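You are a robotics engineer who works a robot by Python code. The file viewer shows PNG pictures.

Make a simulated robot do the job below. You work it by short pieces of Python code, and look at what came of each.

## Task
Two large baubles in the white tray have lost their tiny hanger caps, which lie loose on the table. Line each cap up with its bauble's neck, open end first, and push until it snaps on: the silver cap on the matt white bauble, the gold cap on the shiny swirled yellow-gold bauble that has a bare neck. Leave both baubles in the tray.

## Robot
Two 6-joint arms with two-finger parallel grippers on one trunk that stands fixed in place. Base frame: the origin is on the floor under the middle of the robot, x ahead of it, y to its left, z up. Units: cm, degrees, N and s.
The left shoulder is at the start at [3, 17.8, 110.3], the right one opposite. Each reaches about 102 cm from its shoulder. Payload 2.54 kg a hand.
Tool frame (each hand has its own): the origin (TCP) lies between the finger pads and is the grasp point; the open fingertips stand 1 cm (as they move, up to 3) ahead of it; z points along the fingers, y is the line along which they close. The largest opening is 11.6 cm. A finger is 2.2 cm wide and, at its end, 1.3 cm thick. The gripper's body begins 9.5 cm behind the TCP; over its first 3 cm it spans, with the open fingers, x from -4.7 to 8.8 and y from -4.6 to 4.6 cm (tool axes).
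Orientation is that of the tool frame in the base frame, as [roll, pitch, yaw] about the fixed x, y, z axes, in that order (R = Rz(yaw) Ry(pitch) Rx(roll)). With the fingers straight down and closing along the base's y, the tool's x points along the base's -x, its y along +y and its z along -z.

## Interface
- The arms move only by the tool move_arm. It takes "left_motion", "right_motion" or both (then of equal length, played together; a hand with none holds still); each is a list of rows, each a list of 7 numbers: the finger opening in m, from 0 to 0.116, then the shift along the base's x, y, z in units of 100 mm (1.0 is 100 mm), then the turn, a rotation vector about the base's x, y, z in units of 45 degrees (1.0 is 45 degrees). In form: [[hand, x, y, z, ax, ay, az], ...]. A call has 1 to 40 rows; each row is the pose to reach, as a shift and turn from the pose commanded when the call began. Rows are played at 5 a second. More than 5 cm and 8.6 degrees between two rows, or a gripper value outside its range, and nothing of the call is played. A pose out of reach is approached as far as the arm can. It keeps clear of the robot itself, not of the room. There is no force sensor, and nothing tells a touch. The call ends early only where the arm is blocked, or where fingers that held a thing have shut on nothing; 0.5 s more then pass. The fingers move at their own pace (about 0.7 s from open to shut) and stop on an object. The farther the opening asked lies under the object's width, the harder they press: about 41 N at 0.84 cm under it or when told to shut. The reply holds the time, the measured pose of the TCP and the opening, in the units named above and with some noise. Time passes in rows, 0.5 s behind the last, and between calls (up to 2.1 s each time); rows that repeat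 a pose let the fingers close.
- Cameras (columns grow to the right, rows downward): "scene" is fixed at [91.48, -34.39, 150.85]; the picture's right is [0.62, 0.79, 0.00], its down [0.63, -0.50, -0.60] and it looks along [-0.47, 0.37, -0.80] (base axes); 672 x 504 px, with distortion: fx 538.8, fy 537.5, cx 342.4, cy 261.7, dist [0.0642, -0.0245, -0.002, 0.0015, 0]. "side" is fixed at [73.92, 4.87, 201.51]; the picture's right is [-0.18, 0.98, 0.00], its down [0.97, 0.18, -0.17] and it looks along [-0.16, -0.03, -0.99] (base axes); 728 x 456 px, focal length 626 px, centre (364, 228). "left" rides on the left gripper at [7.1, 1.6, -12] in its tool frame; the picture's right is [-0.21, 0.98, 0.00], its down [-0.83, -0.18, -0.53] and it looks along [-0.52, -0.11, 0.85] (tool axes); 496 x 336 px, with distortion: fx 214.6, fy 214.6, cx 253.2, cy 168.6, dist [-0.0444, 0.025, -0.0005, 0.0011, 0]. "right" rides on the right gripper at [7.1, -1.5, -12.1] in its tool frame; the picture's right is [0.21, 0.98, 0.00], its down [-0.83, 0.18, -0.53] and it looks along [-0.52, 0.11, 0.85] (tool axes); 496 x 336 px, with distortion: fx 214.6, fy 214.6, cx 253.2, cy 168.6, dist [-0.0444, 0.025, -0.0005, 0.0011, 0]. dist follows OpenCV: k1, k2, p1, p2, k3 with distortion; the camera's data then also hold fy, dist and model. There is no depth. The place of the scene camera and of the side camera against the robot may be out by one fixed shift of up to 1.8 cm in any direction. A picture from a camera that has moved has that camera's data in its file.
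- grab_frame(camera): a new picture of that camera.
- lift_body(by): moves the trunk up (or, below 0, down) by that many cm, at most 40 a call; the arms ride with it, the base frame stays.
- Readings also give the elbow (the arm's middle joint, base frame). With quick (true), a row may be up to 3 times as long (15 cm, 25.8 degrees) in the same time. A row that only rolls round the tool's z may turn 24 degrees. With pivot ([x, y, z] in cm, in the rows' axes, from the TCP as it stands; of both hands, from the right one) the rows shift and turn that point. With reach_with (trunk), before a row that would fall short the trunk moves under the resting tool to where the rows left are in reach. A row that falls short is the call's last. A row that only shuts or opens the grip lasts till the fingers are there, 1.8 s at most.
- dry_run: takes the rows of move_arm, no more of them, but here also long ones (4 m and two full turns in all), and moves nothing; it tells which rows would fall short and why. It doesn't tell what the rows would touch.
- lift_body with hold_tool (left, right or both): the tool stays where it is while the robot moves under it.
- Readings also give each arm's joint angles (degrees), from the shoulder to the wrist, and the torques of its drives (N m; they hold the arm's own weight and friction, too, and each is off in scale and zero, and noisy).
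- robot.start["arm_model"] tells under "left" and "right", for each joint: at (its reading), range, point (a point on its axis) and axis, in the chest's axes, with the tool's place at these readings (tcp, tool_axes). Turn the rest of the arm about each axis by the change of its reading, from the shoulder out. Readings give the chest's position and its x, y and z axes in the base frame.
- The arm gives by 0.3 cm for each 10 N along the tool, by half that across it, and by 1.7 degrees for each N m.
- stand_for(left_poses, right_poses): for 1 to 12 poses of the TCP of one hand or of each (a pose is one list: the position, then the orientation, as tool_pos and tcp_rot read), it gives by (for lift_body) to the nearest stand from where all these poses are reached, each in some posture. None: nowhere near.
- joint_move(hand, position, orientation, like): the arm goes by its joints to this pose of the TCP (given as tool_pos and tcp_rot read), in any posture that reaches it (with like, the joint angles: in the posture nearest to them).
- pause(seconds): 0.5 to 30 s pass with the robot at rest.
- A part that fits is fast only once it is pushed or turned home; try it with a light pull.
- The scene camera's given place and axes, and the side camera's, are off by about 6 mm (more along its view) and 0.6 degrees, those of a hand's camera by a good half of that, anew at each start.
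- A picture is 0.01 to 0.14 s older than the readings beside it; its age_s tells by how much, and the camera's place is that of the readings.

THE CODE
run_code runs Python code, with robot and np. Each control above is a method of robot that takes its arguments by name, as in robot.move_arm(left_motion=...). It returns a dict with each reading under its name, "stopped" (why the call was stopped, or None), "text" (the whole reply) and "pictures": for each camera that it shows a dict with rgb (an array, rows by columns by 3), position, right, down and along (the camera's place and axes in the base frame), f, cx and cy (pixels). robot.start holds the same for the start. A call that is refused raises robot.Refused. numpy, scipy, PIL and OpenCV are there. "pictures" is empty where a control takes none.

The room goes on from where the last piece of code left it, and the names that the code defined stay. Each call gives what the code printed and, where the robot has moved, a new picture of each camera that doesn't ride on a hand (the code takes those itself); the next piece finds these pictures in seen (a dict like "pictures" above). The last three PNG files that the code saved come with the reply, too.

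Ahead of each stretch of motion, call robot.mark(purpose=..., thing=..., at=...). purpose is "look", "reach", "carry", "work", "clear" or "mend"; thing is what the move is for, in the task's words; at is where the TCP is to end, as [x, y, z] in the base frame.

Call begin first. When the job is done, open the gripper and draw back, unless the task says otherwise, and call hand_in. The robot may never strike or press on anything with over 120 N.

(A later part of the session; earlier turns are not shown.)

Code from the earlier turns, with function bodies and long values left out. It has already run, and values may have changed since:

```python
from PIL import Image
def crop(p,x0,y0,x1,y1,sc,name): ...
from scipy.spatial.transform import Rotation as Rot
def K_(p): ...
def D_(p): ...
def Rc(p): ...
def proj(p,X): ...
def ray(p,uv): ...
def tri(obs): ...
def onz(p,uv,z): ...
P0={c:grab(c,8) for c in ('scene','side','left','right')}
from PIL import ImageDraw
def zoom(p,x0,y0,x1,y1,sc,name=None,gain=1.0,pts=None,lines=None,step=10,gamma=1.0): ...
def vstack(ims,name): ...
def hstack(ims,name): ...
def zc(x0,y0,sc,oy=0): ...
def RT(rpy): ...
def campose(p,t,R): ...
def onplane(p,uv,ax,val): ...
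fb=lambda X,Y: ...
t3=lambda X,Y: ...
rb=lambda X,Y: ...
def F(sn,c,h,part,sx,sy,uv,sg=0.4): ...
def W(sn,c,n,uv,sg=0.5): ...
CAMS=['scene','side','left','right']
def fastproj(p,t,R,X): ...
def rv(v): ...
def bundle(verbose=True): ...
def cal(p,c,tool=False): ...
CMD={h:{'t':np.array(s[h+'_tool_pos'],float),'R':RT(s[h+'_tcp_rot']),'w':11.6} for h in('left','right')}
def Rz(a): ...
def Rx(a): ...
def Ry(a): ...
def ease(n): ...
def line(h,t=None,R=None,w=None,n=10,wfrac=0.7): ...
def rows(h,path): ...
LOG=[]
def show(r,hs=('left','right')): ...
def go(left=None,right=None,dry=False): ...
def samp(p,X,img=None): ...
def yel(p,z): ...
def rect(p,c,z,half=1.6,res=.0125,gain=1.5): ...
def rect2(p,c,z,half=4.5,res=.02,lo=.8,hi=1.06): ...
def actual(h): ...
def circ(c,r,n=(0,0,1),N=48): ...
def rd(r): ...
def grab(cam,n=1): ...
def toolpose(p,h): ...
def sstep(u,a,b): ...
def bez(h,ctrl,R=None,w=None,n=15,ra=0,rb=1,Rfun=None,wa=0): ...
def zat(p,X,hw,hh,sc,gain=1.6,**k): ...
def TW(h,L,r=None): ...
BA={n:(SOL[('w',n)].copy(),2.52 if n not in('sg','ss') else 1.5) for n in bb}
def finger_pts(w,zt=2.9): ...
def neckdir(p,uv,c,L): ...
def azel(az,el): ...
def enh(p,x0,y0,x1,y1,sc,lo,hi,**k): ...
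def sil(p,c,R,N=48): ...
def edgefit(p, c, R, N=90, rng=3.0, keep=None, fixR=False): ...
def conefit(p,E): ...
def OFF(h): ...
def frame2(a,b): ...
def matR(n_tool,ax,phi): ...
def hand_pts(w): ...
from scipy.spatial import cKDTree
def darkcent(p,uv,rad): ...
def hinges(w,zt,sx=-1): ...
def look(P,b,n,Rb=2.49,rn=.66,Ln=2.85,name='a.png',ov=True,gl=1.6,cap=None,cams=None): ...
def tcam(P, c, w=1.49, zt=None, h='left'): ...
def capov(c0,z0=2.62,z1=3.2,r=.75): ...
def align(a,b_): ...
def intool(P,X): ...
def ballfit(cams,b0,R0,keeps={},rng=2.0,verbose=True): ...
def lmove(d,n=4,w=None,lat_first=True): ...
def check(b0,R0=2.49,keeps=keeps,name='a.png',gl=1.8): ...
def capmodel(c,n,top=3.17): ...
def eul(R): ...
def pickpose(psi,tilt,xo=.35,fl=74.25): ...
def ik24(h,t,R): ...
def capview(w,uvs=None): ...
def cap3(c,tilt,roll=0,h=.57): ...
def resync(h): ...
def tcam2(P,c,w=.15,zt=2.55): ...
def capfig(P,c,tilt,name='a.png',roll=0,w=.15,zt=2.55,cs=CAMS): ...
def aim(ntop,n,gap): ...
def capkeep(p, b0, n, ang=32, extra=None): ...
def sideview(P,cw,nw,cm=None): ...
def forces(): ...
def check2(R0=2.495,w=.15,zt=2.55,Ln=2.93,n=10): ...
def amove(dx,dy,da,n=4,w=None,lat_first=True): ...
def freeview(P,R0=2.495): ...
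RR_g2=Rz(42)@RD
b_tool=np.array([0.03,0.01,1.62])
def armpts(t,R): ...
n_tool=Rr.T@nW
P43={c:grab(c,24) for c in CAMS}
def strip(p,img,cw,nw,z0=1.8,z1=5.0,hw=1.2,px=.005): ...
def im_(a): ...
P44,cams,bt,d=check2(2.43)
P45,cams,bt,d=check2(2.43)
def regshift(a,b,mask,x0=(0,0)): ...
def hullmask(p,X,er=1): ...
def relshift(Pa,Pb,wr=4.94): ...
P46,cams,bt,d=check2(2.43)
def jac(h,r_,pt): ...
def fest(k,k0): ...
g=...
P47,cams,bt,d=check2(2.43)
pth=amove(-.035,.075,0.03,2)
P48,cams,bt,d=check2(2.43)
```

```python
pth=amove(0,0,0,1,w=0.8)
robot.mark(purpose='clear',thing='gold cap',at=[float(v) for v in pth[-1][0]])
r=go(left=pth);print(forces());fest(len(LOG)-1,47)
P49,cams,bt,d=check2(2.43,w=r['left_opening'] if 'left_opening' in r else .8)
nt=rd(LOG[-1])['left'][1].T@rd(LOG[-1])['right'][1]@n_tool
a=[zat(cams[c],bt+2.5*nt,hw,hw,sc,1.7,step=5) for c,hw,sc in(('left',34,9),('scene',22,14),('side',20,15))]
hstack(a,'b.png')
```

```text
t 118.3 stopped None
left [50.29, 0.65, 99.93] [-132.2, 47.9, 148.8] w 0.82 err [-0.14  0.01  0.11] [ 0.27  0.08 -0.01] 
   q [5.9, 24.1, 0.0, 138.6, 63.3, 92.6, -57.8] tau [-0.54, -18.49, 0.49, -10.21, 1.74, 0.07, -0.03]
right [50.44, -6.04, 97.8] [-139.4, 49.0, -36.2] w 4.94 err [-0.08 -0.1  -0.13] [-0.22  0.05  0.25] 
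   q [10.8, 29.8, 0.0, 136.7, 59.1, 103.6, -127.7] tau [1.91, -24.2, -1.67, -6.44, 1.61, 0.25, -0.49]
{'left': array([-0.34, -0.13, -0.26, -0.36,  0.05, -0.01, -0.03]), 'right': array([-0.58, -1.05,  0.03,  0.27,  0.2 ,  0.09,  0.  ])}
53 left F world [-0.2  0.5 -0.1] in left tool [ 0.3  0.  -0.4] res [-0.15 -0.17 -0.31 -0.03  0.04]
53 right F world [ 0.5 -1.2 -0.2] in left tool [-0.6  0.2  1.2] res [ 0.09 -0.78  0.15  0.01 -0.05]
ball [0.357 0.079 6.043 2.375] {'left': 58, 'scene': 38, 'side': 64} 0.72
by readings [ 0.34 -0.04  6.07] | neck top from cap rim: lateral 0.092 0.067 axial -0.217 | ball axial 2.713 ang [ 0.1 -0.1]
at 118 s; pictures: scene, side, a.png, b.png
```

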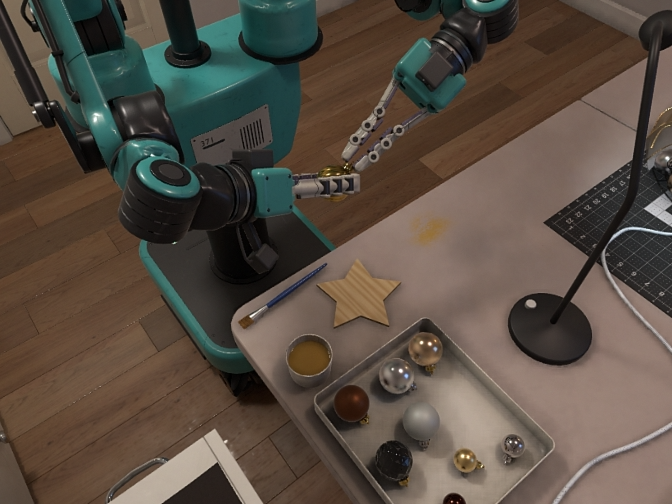

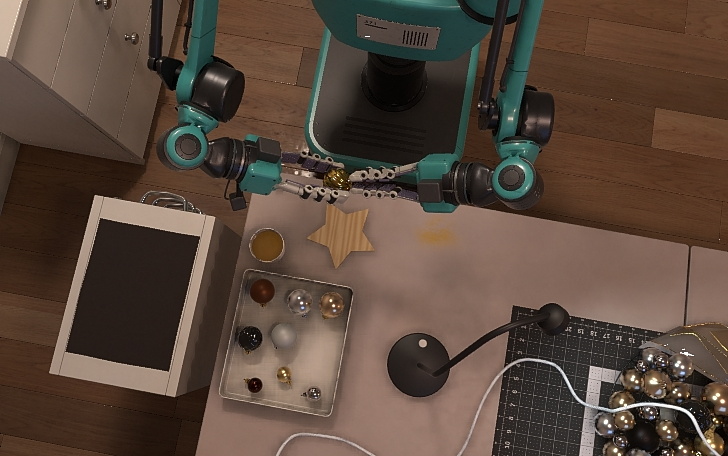

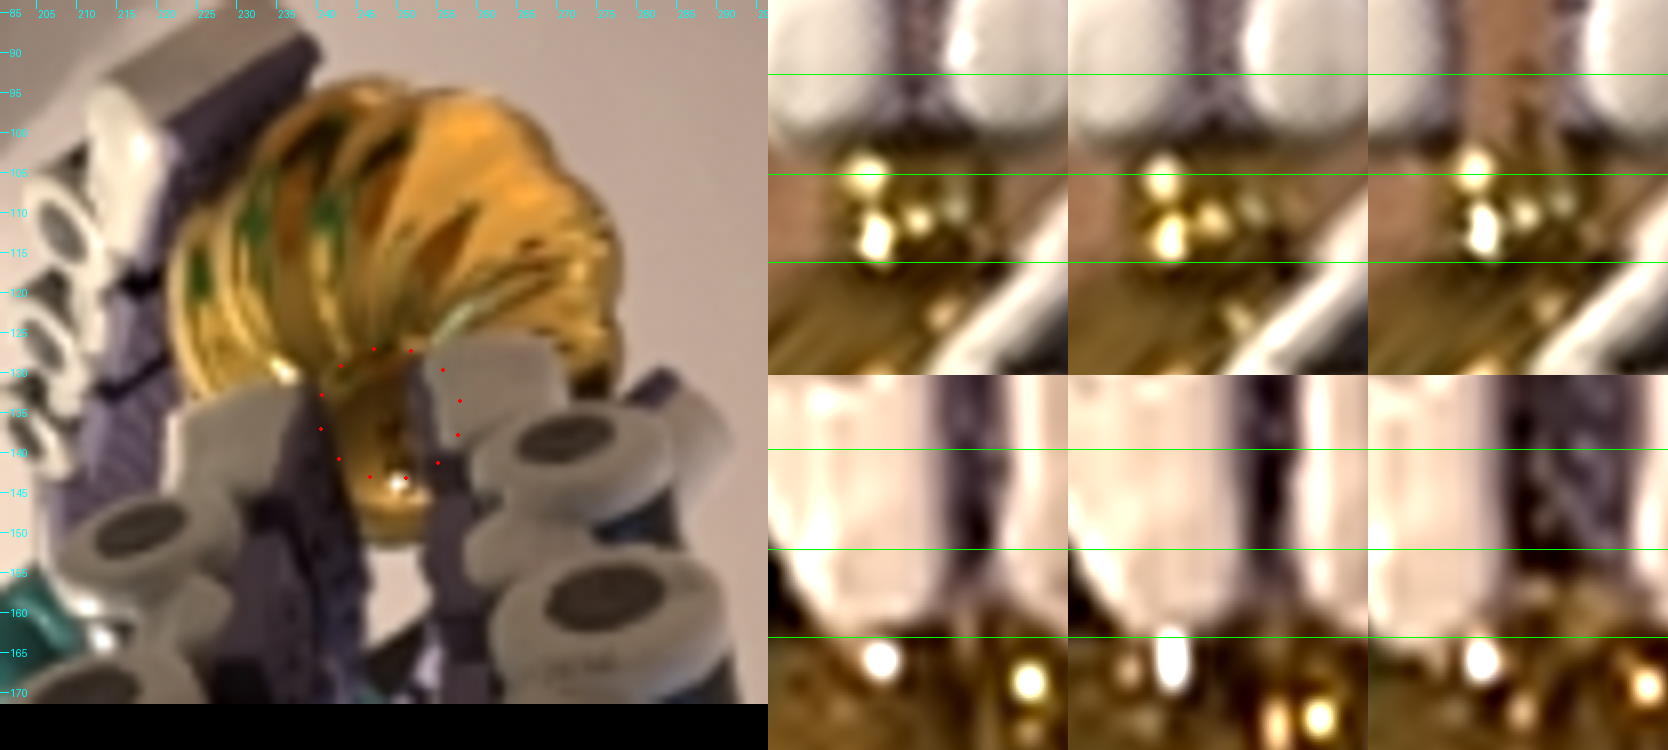

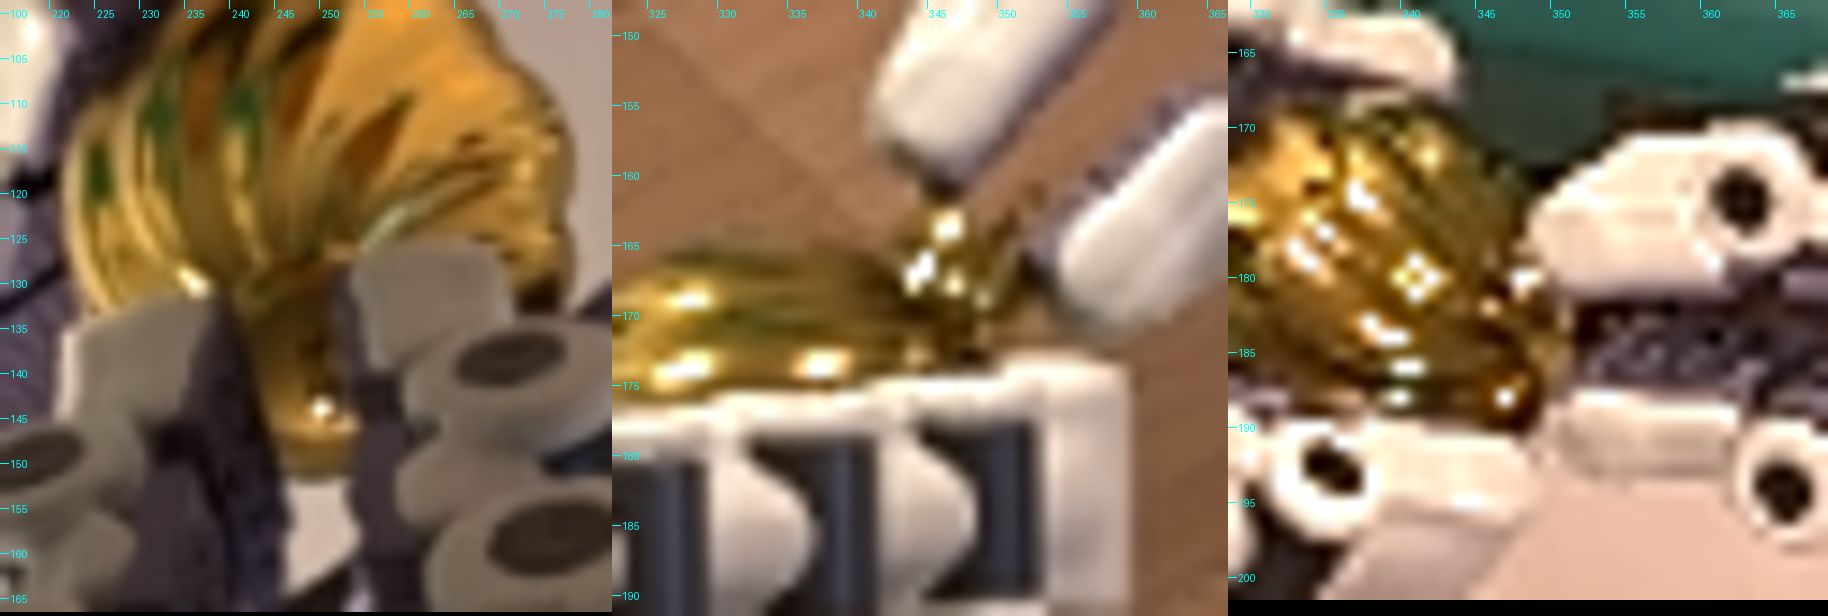

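```python
pth=amove(0,0,-11,8);pth=[(t,R,0.8 if i<2 else 3.0) for i,(t,R,w) in enumerate(pth)]
rr=go(left=pth,dry=True)
assert 'every row is in reach' in rr['text']
robot.mark(purpose='clear',thing='gold cap',at=[float(v) for v in pth[-1][0]])
r=go(left=pth)
P50={c:grab(c,16) for c in CAMS}
def rstrip(P):
    p=cal(P['scene'],'scene');t,R=P44['scene']['rd']['right'];b0=t+R@b_tool;n_=R@n_tool
    fr=finger_pts(4.94,2.9);fr=fr[(fr[:,2]>-2)&(fr[:,1]<0)]
    x,_=regshift(P44['scene']['rgbf'],P['scene']['rgbf'],hullmask(p,t+fr@R.T),proj(p,P['scene']['rd']['right'][0])[0]-proj(p,t)[0]);p=dict(p);p['cx']+=x[0];p['cy']+=x[1]
    im=im_(strip(p,p['rgbf'],b0,n_,1.8,4.8,1.1,.006)[0]*1.6);dd=ImageDraw.Draw(im)
    for z in(2.5,2.9,3.2,3.5): dd.line([0,(4.8-z)/.006,400,(4.8-z)/.006],fill=(0,255,0))
    return im
hstack([rstrip(P) for P in(P44,P45,P46,P49,P50)],'a.png')
c_=TW('right',b_tool+2*n_tool)
hstack([zat(cal(P50[c],c),c_,hw,hw,sc,1.7,step=5) for c,hw,sc in(('left',30,10),('scene',25,12),('side',25,12))],'b.png')
```

```text
every row is in reach
t 120.4 stopped None
left [49.86, 10.32, 104.94] [-132.2, 47.9, 148.8] w 2.99 err [-0.1  -0.13  0.17] [ 0.27  0.08 -0.01] 
   q [17.6, 20.1, 0.0, 128.7, 62.5, 103.0, -63.1] tau [0.3, -18.14, 0.77, -11.28, 1.66, 0.32, -0.06]
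right [50.42, -5.98, 97.81] [-139.4, 49.0, -36.2] w 4.94 err [-0.1  -0.04 -0.12] [-0.22  0.05  0.25] 
   q [10.7, 29.8, 0.0, 136.7, 59.2, 103.6, -127.7] tau [2.35, -24.01, -1.61, -6.46, 1.39, 0.06, -0.53]
at 120 s; pictures: scene, side, a.png, b.png
```

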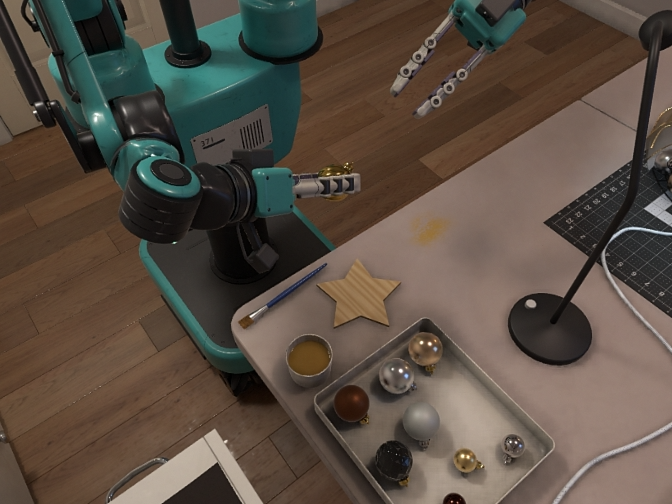

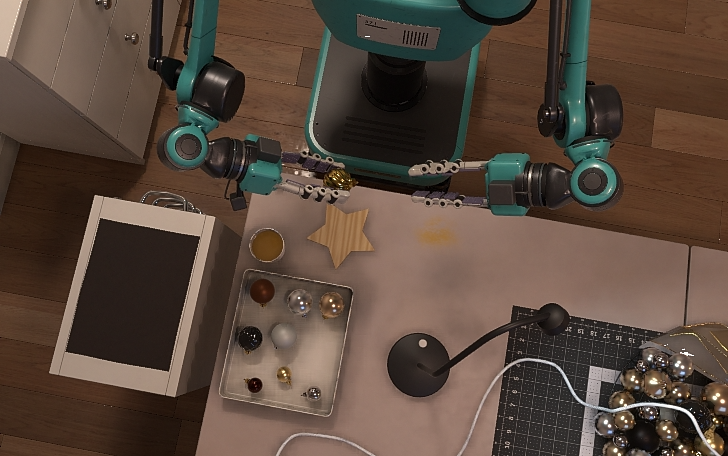

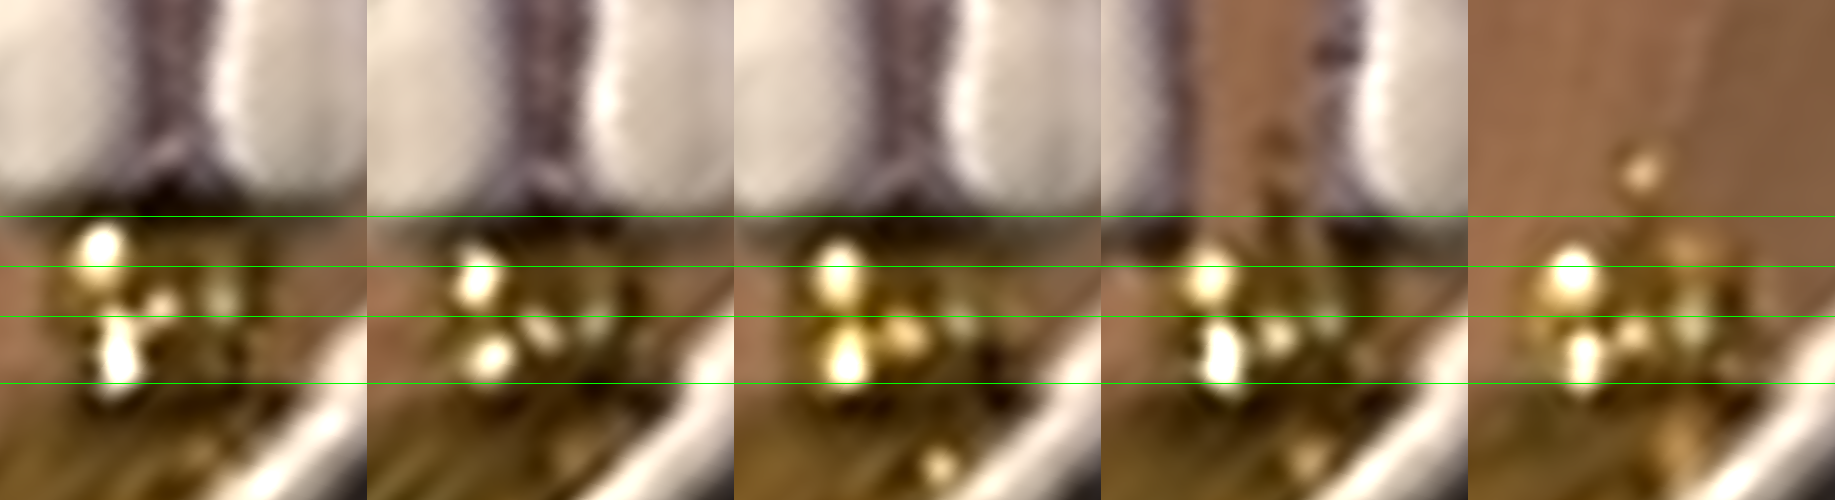

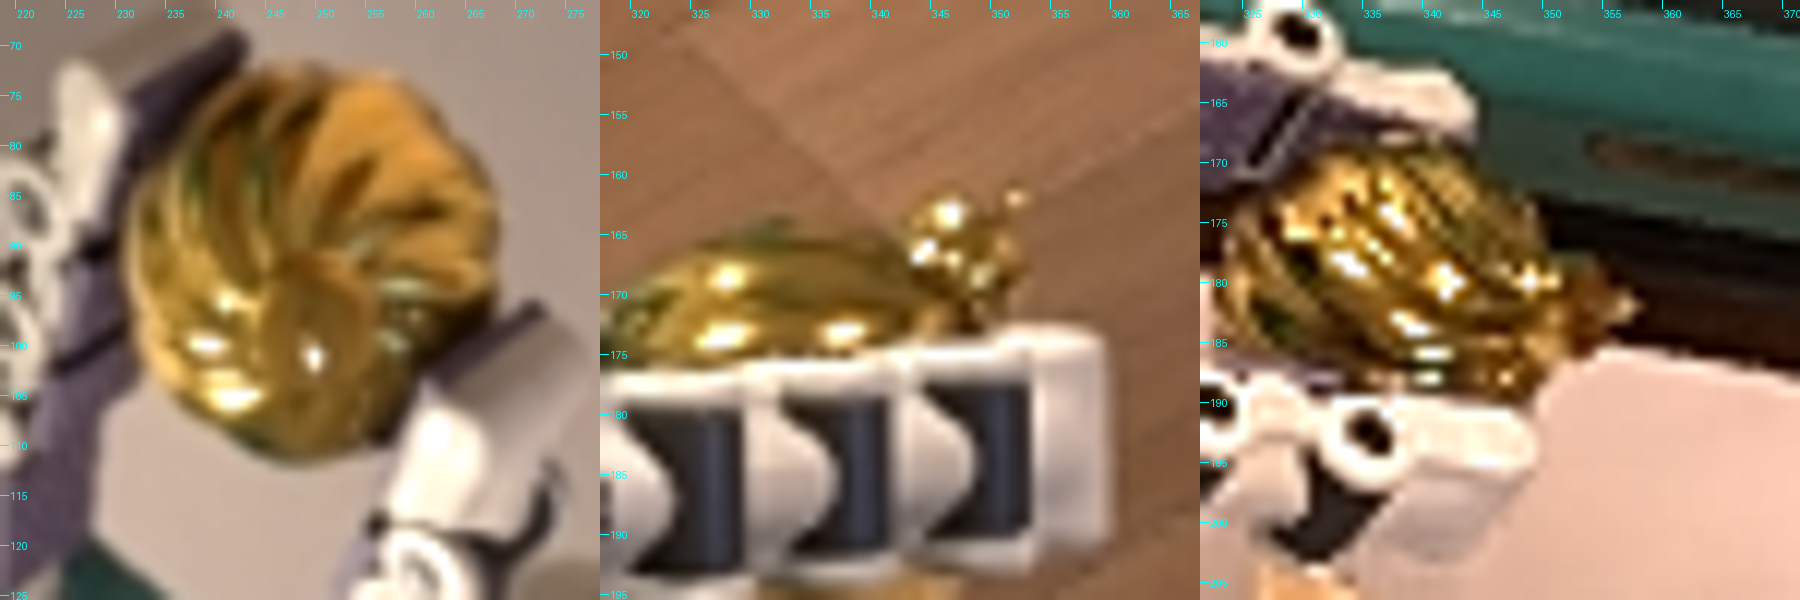

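```python
print(BA)
def tilt_up(R,deg):
    n=R@n_tool;ax=np.cross(n,[0,0,1]);ax/=np.linalg.norm(ax);return Rot.from_rotvec(ax*np.radians(deg)).as_matrix()@R
Rp=tilt_up(RR_g2,6);n=Rp@n_tool;print(n,np.degrees(np.arcsin(n[2])),np.degrees(np.arctan2(n[1],n[0])),Rp[:,2])
bc=np.array([78.2,-3.7,76.85]);tp=bc-Rp@b_tool
F=tp+finger_pts(5.8)@Rp.T;lowF=F[finger_pts(5.8)[:,2]>2.85]
hstack([zat(cal(P50[c],c),bc+[0,-4,0],hw,hw,sc,1.4,step=20,pts=proj(cal(P50[c],c),lowF),lines=[proj(cal(P50[c],c),sil(cal(P50[c],c),bc,2.45)),proj(cal(P50[c],c),np.array([bc,bc+4.2*n]))]) for c,hw,sc in(('scene',85,5),('side',70,6))],'a.png')
```

```text
{'white': (array([ 77.71009029, -10.86446546,  76.86250886]), 2.5), 'swirl': (array([78.23322498, -3.3425183 , 76.78180445]), 2.48), 'brown': (array([ 69.7751725 , -16.75762189,  76.74      ]), 2.52), 'silverb': (array([70.5729271, -9.0508065, 76.74     ]), 2.52), 'rose': (array([70.01189532, -2.85912003, 76.74      ]), 2.52), 'black': (array([ 79.20244912, -17.20025371,  76.74      ]), 2.52), 'sg': (array([84.7493297 , -9.51540787, 75.72      ]), 1.5), 'ss': (array([87.3230141 , -3.09113362, 75.72      ]), 1.5)}
[ 0.87450037  0.15456666 -0.45973715] -27.37014746665076 10.023423195074459 [ 0.10293301  0.01819326 -0.9945219 ]
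at 120 s; pictures: a.png
```

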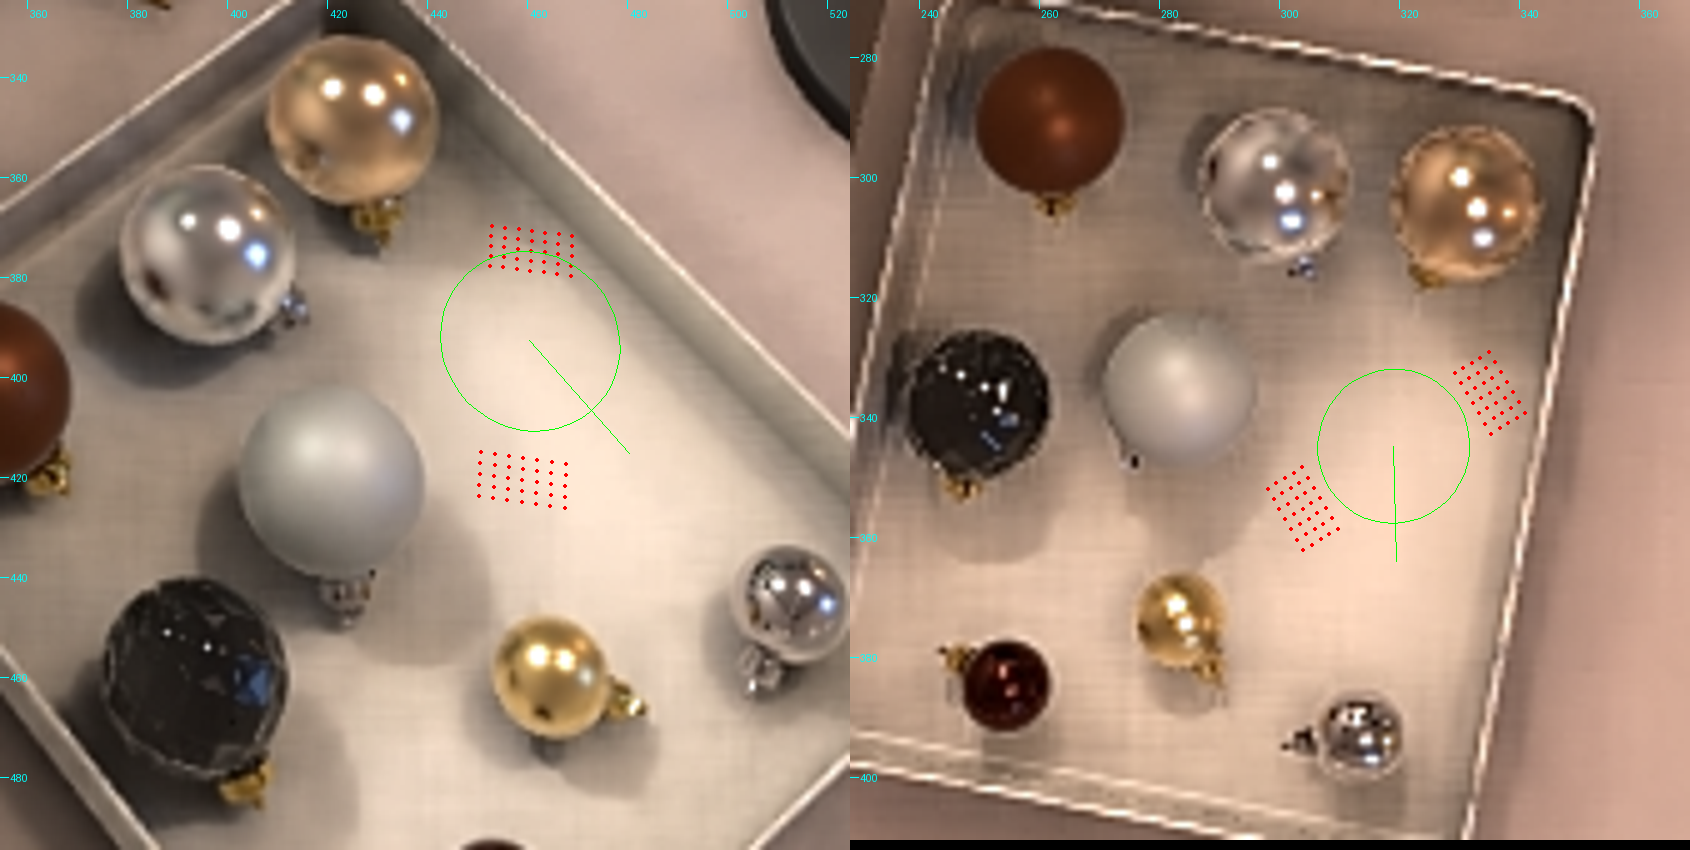

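```python
bc=np.array([78.5,-4.0,76.87]);tp=bc-Rp@b_tool
F=tp+finger_pts(5.8)@Rp.T
print({k:round(np.linalg.norm(F-c,axis=1).min()-R_,2) for k,(c,R_) in BA.items() if k!='swirl'},'wall',0.95-F[F[:,2]<77.6][:,1].max(),0.95-F[:,1].max(),'floor',F[:,2].min()-74.3)
offR=np.array([.08,.08,.02]);tpc=tp-offR;c=CMD['right']['t']
pr=bez('right',[c+[7,-10,0],tpc+[0,0,19],tpc+[0,0,2.0]],Rp,None,24,0,.85)
tl,Rl=rd(LOG[-1])['left'];LT=cKDTree(tl+hand_pts(3)@Rl.T);HP=hand_pts(4.94)
print([round(LT.query(t+HP@R.T)[0].min(),1) for t,R,w in pr])
print([round(np.linalg.norm(t+HP@R.T-[67.9,29.3,114],axis=1).min()) for t,R,w in pr])
print([round((t+HP@R.T)[:,2].min(),1) for t,R,w in pr])
print(np.array([t for t,R,w in pr[-6:]]).round(2))
go(right=pr,dry=True)
for k in(44,45): print(LOG[k]['right_tool_pos'],LOG[k]['right_joint torques'])
```

```text
{'white': np.float64(1.56), 'brown': np.float64(11.34), 'silverb': np.float64(5.71), 'rose': np.float64(2.13), 'black': np.float64(6.42), 'sg': np.float64(2.51), 'ss': np.float64(4.47)} wall 0.5531785696201756 0.40025941918689756 floor 0.9657648995409431
right max step 2.25 5.89
[np.float64(11.1), np.float64(11.6), np.float64(12.5), np.float64(13.6), np.float64(14.8), np.float64(16.3), np.float64(16.9), np.float64(17.4), np.float64(18.0), np.float64(18.3), np.float64(18.0), np.float64(17.9), np.float64(18.1), np.float64(18.7), np.float64(19.7), np.float64(20.3), np.float64(20.2), np.float64(20.3), np.float64(20.4), np.float64(20.6), np.float64(20.5), np.float64(20.5), np.float64(20.4), np.float64(20.4)]
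[38, 38, 39, 39, 40, 40, 41, 41, 41, 41, 39, 38, 36, 35, 33, 32, 31, 30, 29, 29, 29, 29, 29, 29]
[np.float64(93.5), np.float64(93.7), np.float64(94.1), np.float64(94.3), np.float64(94.4), np.float64(94.4), np.float64(94.3), np.float64(94.1), np.float64(93.9), np.float64(93.5), np.float64(93.0), np.float64(92.3), np.float64(91.5), np.float64(90.5), np.float64(89.3), np.float64(88.0), np.float64(86.4), np.float64(84.5), np.float64(82.6), np.float64(80.9), np.float64(79.4), np.float64(78.3), np.float64(77.6), np.float64(77.3)]
[[77.5  -4.52 85.73]
 [77.95 -4.28 83.98]
 [78.18 -4.16 82.5 ]
 [78.26 -4.11 81.39]
 [78.28 -4.1  80.7 ]
 [78.28 -4.1  80.46]]
every row is in reach
[78.41, -3.17, 82.94] [2.68, -40.17, -1.76, -9.0, 0.32, -0.15, -0.53]
[78.37, -3.35, 78.49] [2.26, -41.44, -1.62, -9.33, 0.26, -0.11, -0.5]
at 120 s; pictures: scene, side
```

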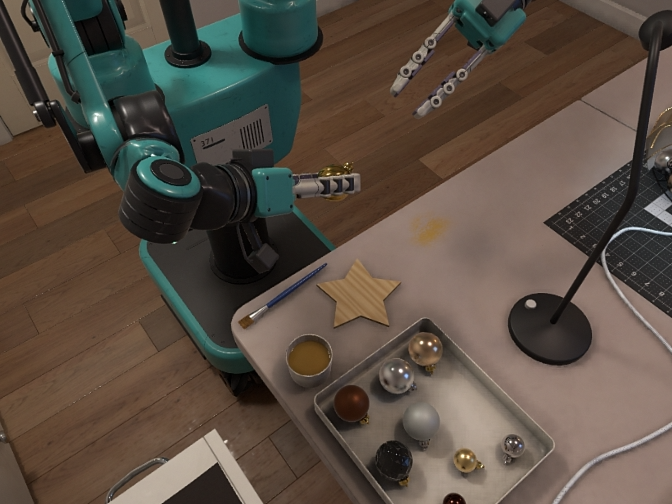

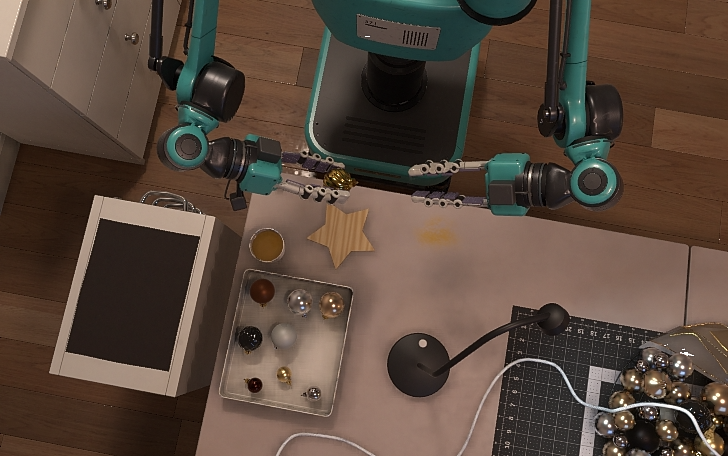

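```python
bc=np.array([78.6,-4.3,76.87]);tp=bc-Rp@b_tool;tpc=tp-offR
pr=bez('right',[c+[7,-10,0],tpc+[0,0,19],tpc+[0,0,2.0]],Rp,None,24,0,.85)
robot.mark(purpose='carry',thing='swirled yellow-gold bauble',at=[float(v) for v in tp])
r=go(right=pr)
P51={c_:grab(c_,10) for c_ in CAMS}
b0=TW('right',b_tool);n_=rd(r)['right'][1]@n_tool;print(b0,n_)
hstack([zat(cal(P51[k],k),b0+1.5*n_,hw,hw,sc,1.6,step=10,pts=proj(cal(P51[k],k),np.vstack([sil(cal(P51[k],k),b0,2.45,24),b0+3.4*n_]))) for k,hw,sc in(('right',60,5),('scene',38,8),('side',30,10))],'a.png')
```

```text
right max step 2.25 5.89
t 126.2 stopped None
left [49.8, 10.48, 104.82] [-132.0, 47.9, 149.0] w 2.99 err [-0.16  0.03  0.05] [0.16 0.15 0.04] 
   q [17.6, 20.0, 0.0, 128.7, 62.5, 103.0, -63.2] tau [-0.04, -18.71, 0.63, -11.23, 1.66, 0.25, -0.01]
right [78.45, -4.34, 80.42] [-177.0, 5.1, -137.7] w 4.94 err [ 0.07  0.06 -0.04] [0.15 0.11 0.17] 
   q [-10.1, 68.8, 0.0, 109.7, 0.1, 83.8, -32.1] tau [2.7, -39.93, -1.84, -9.27, 0.26, -0.48, -0.53]
[78.58464067 -4.31861515 78.80543672] [ 0.87310068  0.15840641 -0.4610885 ]
at 126 s; pictures: scene, side, a.png
```

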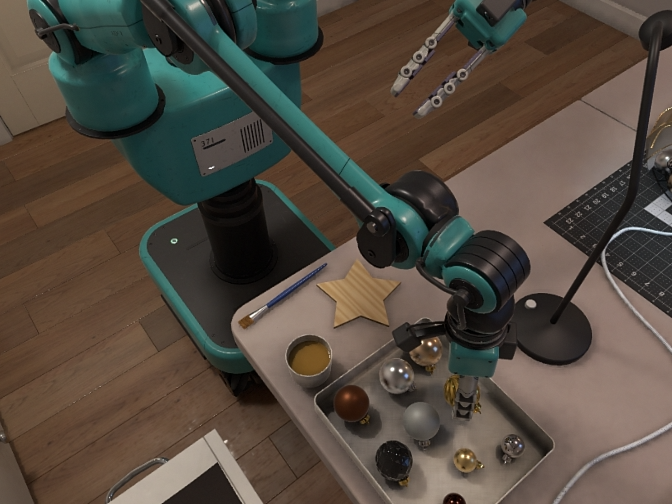

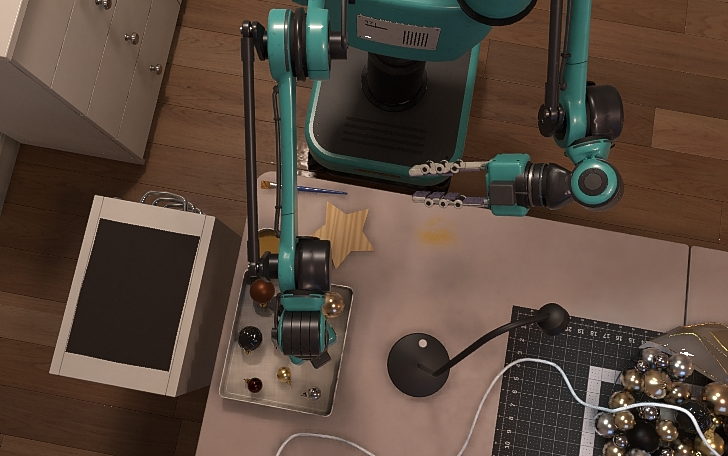

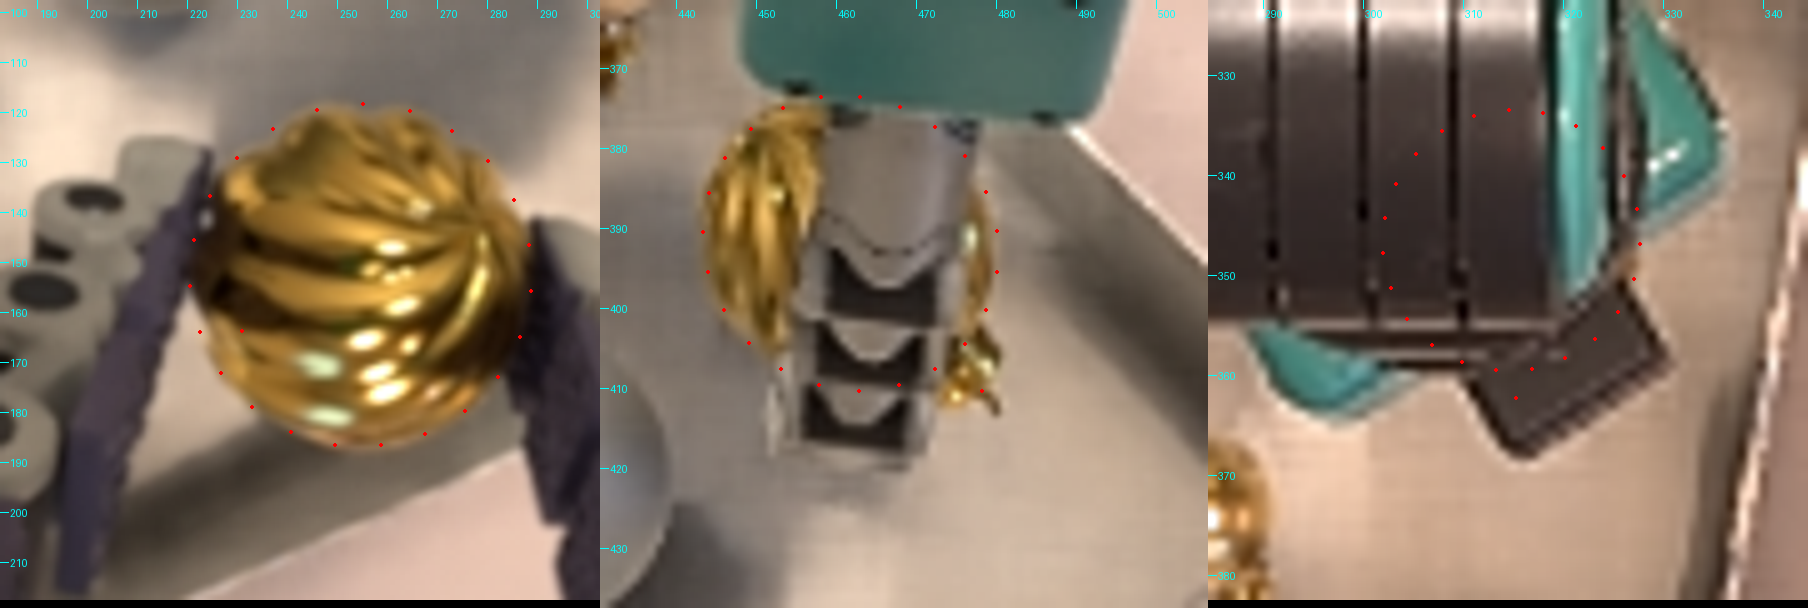

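```python
t_=CMD['right']['t']+[0,0,76.85-b0[2]]
robot.mark(purpose='carry',thing='swirled yellow-gold bauble',at=[float(v) for v in t_+OFF('right')])
r=go(right=line('right',t_,None,None,5))
P52={c_:grab(c_,10) for c_ in CAMS}
b0=TW('right',b_tool);n_=rd(r)['right'][1]@n_tool;print(b0,n_)
hstack([zat(cal(P52[k],k),b0+1.5*n_,hw,hw,sc,1.6,step=10) for k,hw,sc in(('right',75,4),('scene',38,8))],'a.png')
```

```text
t 127.6 stopped None
left [49.8, 10.47, 104.83] [-132.0, 47.9, 149.0] w 2.99 err [-0.16  0.02  0.06] [0.16 0.15 0.04] 
   q [17.6, 20.0, 0.0, 128.7, 62.5, 103.0, -63.2] tau [-0.08, -18.77, 0.6, -11.07, 1.69, 0.25, -0.03]
right [78.4, -4.27, 78.53] [-177.0, 5.1, -137.7] w 4.94 err [0.02 0.13 0.02] [0.15 0.11 0.17] 
   q [-10.1, 70.5, 0.0, 111.4, 0.1, 83.8, -32.1] tau [2.21, -40.03, -1.6, -8.65, 0.2, -0.51, -0.44]
[78.53464067 -4.24861515 76.91543672] [ 0.87310068  0.15840641 -0.4610885 ]
at 128 s; pictures: scene, side, a.png
```

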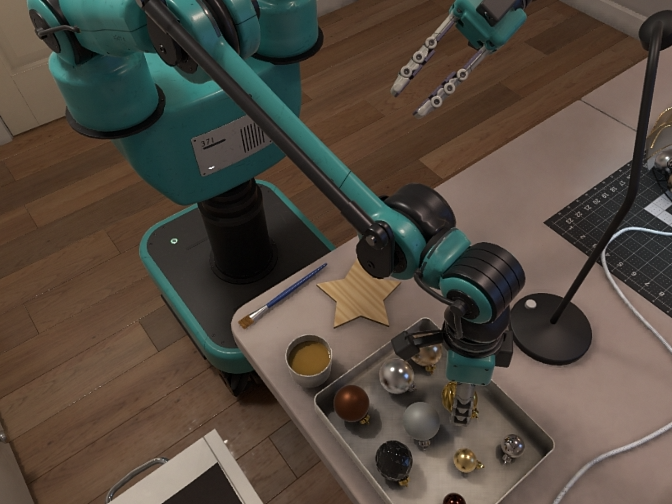

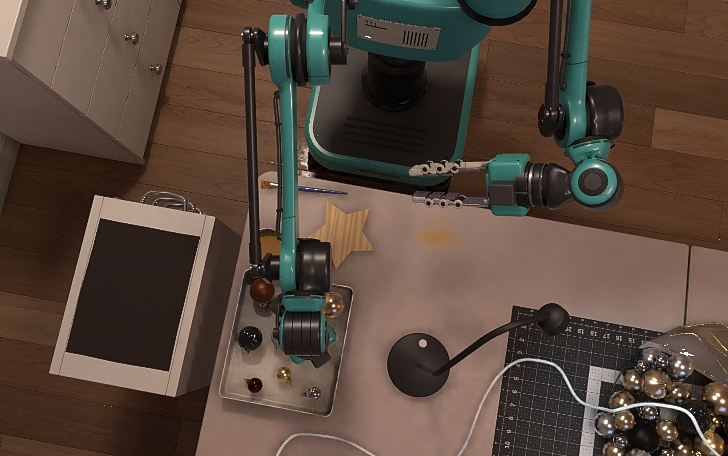

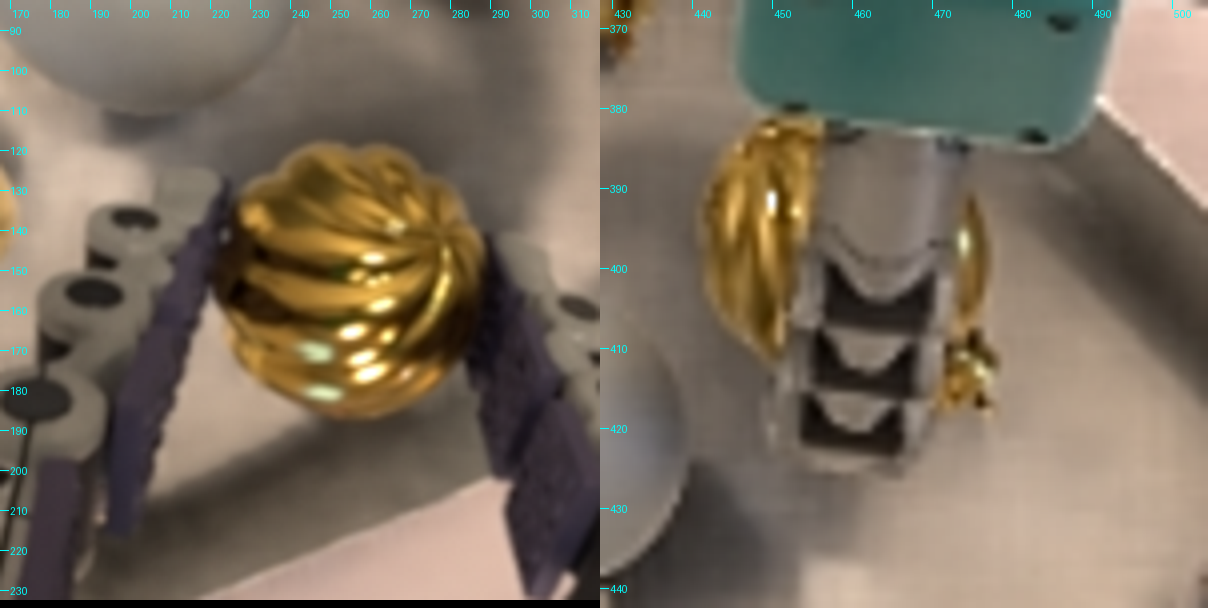

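```python
c_=CMD['right']
robot.mark(purpose='clear',thing='swirled yellow-gold bauble',at=[float(v) for v in c_['t']+OFF('right')])
r=go(right=[(c_['t'],c_['R'],5.9)])
P53={k:grab(k,10) for k in CAMS}
hstack([zat(cal(P53[k],k),b0+1.5*n_,hw,hw,sc,1.6,step=10) for k,hw,sc in(('right',75,4),('scene',38,8))],'a.png')
c=CMD['right']['t']
pu=bez('right',[c+[-.6,-.1,12],c+[-4,-2,19],np.array([58,-20,97.])],None,None,16)
print(np.array([p_[0] for p_ in pu]).round(1));go(right=pu,dry=True)
```

```text
t 128.3 stopped None
left [49.8, 10.48, 104.83] [-132.0, 47.9, 149.0] w 2.99 err [-0.16  0.03  0.06] [0.16 0.15 0.04] 
   q [17.6, 20.0, 0.0, 128.7, 62.5, 103.0, -63.2] tau [-0.16, -18.59, 0.79, -11.05, 1.65, 0.22, -0.02]
right [78.5, -4.37, 78.44] [-177.0, 5.0, -137.7] w 5.87 err [ 0.12  0.03 -0.07] [0.08 0.19 0.17] 
   q [-10.1, 70.7, 0.0, 111.3, 0.1, 83.9, -32.1] tau [2.41, -39.26, -1.74, -8.94, 0.26, -0.49, -0.5]
right max step 3.73 0.0
[[ 78.4  -4.4  78.9]
 [ 78.3  -4.4  80. ]
 [ 78.1  -4.5  81.7]
 [ 77.8  -4.6  84.1]
 [ 77.2  -5.   86.5]
 [ 76.5  -5.5  88.7]
 [ 75.4  -6.2  90.7]
 [ 74.1  -7.1  92.4]
 [ 72.5  -8.4  93.9]
 [ 70.4  -9.9  95.1]
 [ 68.  -11.8  96. ]
 [ 65.2 -14.1  96.6]
 [ 62.3 -16.5  96.9]
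 [ 60.  -18.4  97. ]
 [ 58.5 -19.6  97. ]
 [ 58.  -20.   97. ]]
every row is in reach
at 128 s; pictures: scene, side, a.png
```

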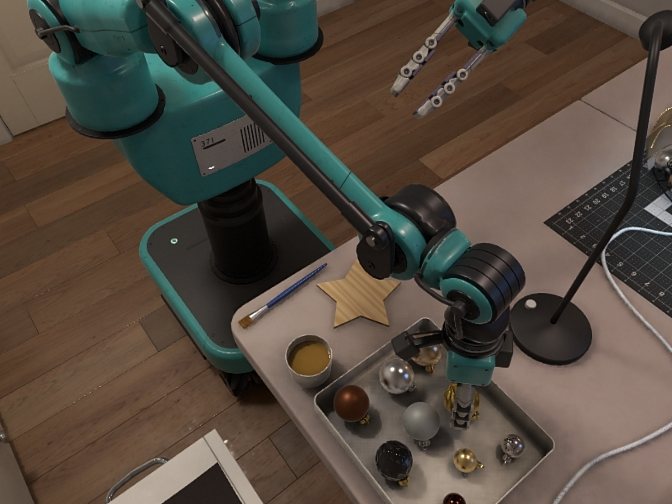

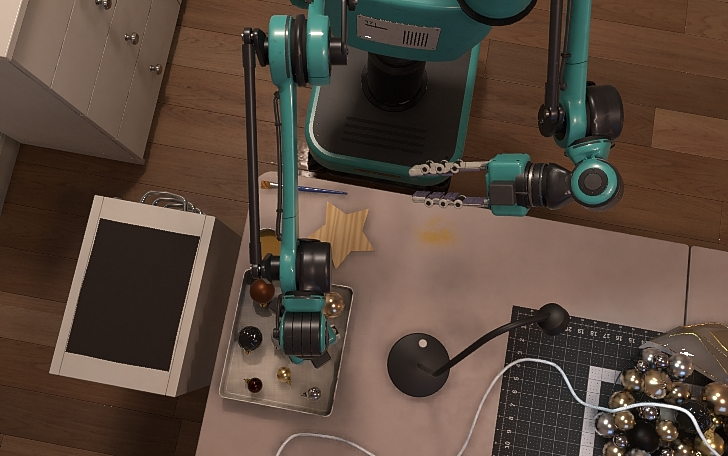

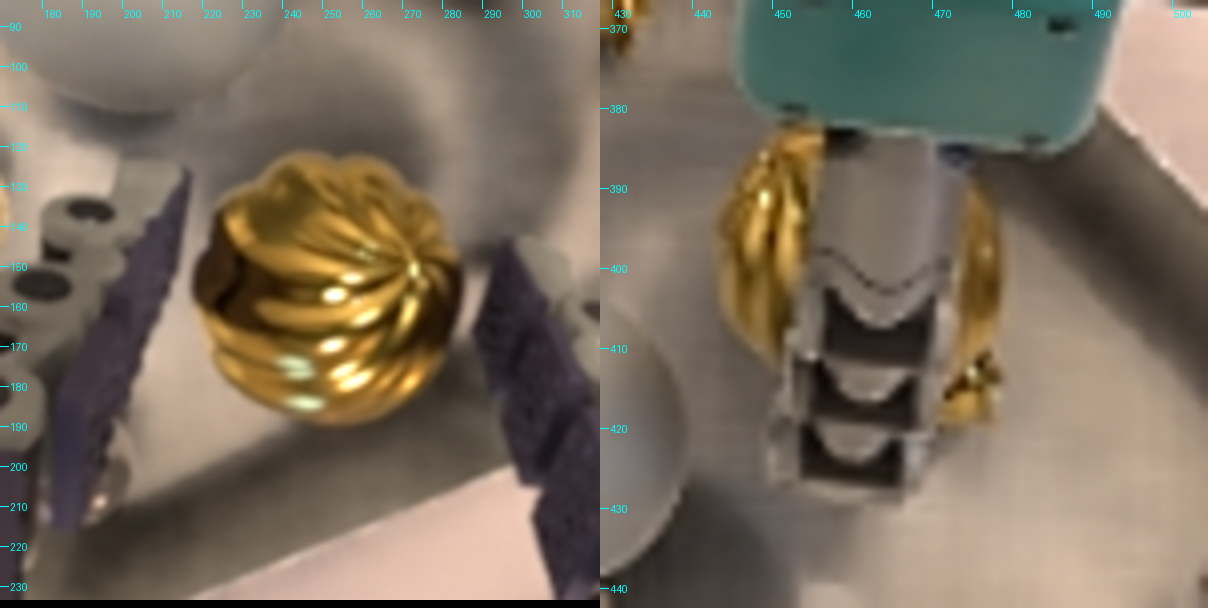

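```python
pu=bez('right',[c+[0,0,13],c+[-2,-1,19],np.array([63,-16,98.])],None,None,14)
rr=go(right=pu,dry=True);assert 'every row is in reach' in rr['text']
robot.mark(purpose='clear',thing='swirled yellow-gold bauble',at=[63,-16,98])
r=go(right=pu)
P54={k:grab(k,16) for k in CAMS}
X0=np.array([78.5,-8,76.8])
hstack([zat(cal(P54[k],k),X0,hw,hw,sc,1.4,step=20) for k,hw,sc in(('scene',70,6),('side',60,7))],'a.png')
hstack([zoom(P54['scene'],395,395,455,460,14,None,1.5),zoom(P54['scene'],435,370,495,435,14,None,1.5)],'b.png')
vstack([hstack([Image.fromarray(P0['scene']['rgb']),Image.fromarray(P54['scene']['rgb'])],None),hstack([Image.fromarray(P0['side']['rgb']).crop((56,0,728,456)),Image.fromarray(P54['side']['rgb']).crop((56,0,728,456))],None)],'c.png')
```

```text
right max step 3.49 0.0
every row is in reach
t 131.8 stopped None
left [49.81, 10.43, 104.83] [-132.2, 48.1, 149.0] w 2.99 err [-0.15 -0.02  0.06] [ 0.17 -0.09  0.19] 
   q [17.6, 20.2, 0.0, 128.7, 62.5, 103.0, -63.1] tau [-0.04, -19.04, 0.66, -11.18, 1.68, 0.22, -0.06]
right [63.19, -16.02, 97.99] [-177.0, 5.1, -137.7] w 5.87 err [ 0.19 -0.02 -0.01] [0.15 0.11 0.17] 
   q [-1.3, 28.6, 0.0, 111.2, 1.0, 83.9, -40.9] tau [2.21, -27.55, -1.78, -8.98, 0.2, -0.31, -0.44]
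at 132 s; pictures: scene, side, a.png, b.png, c.png
```

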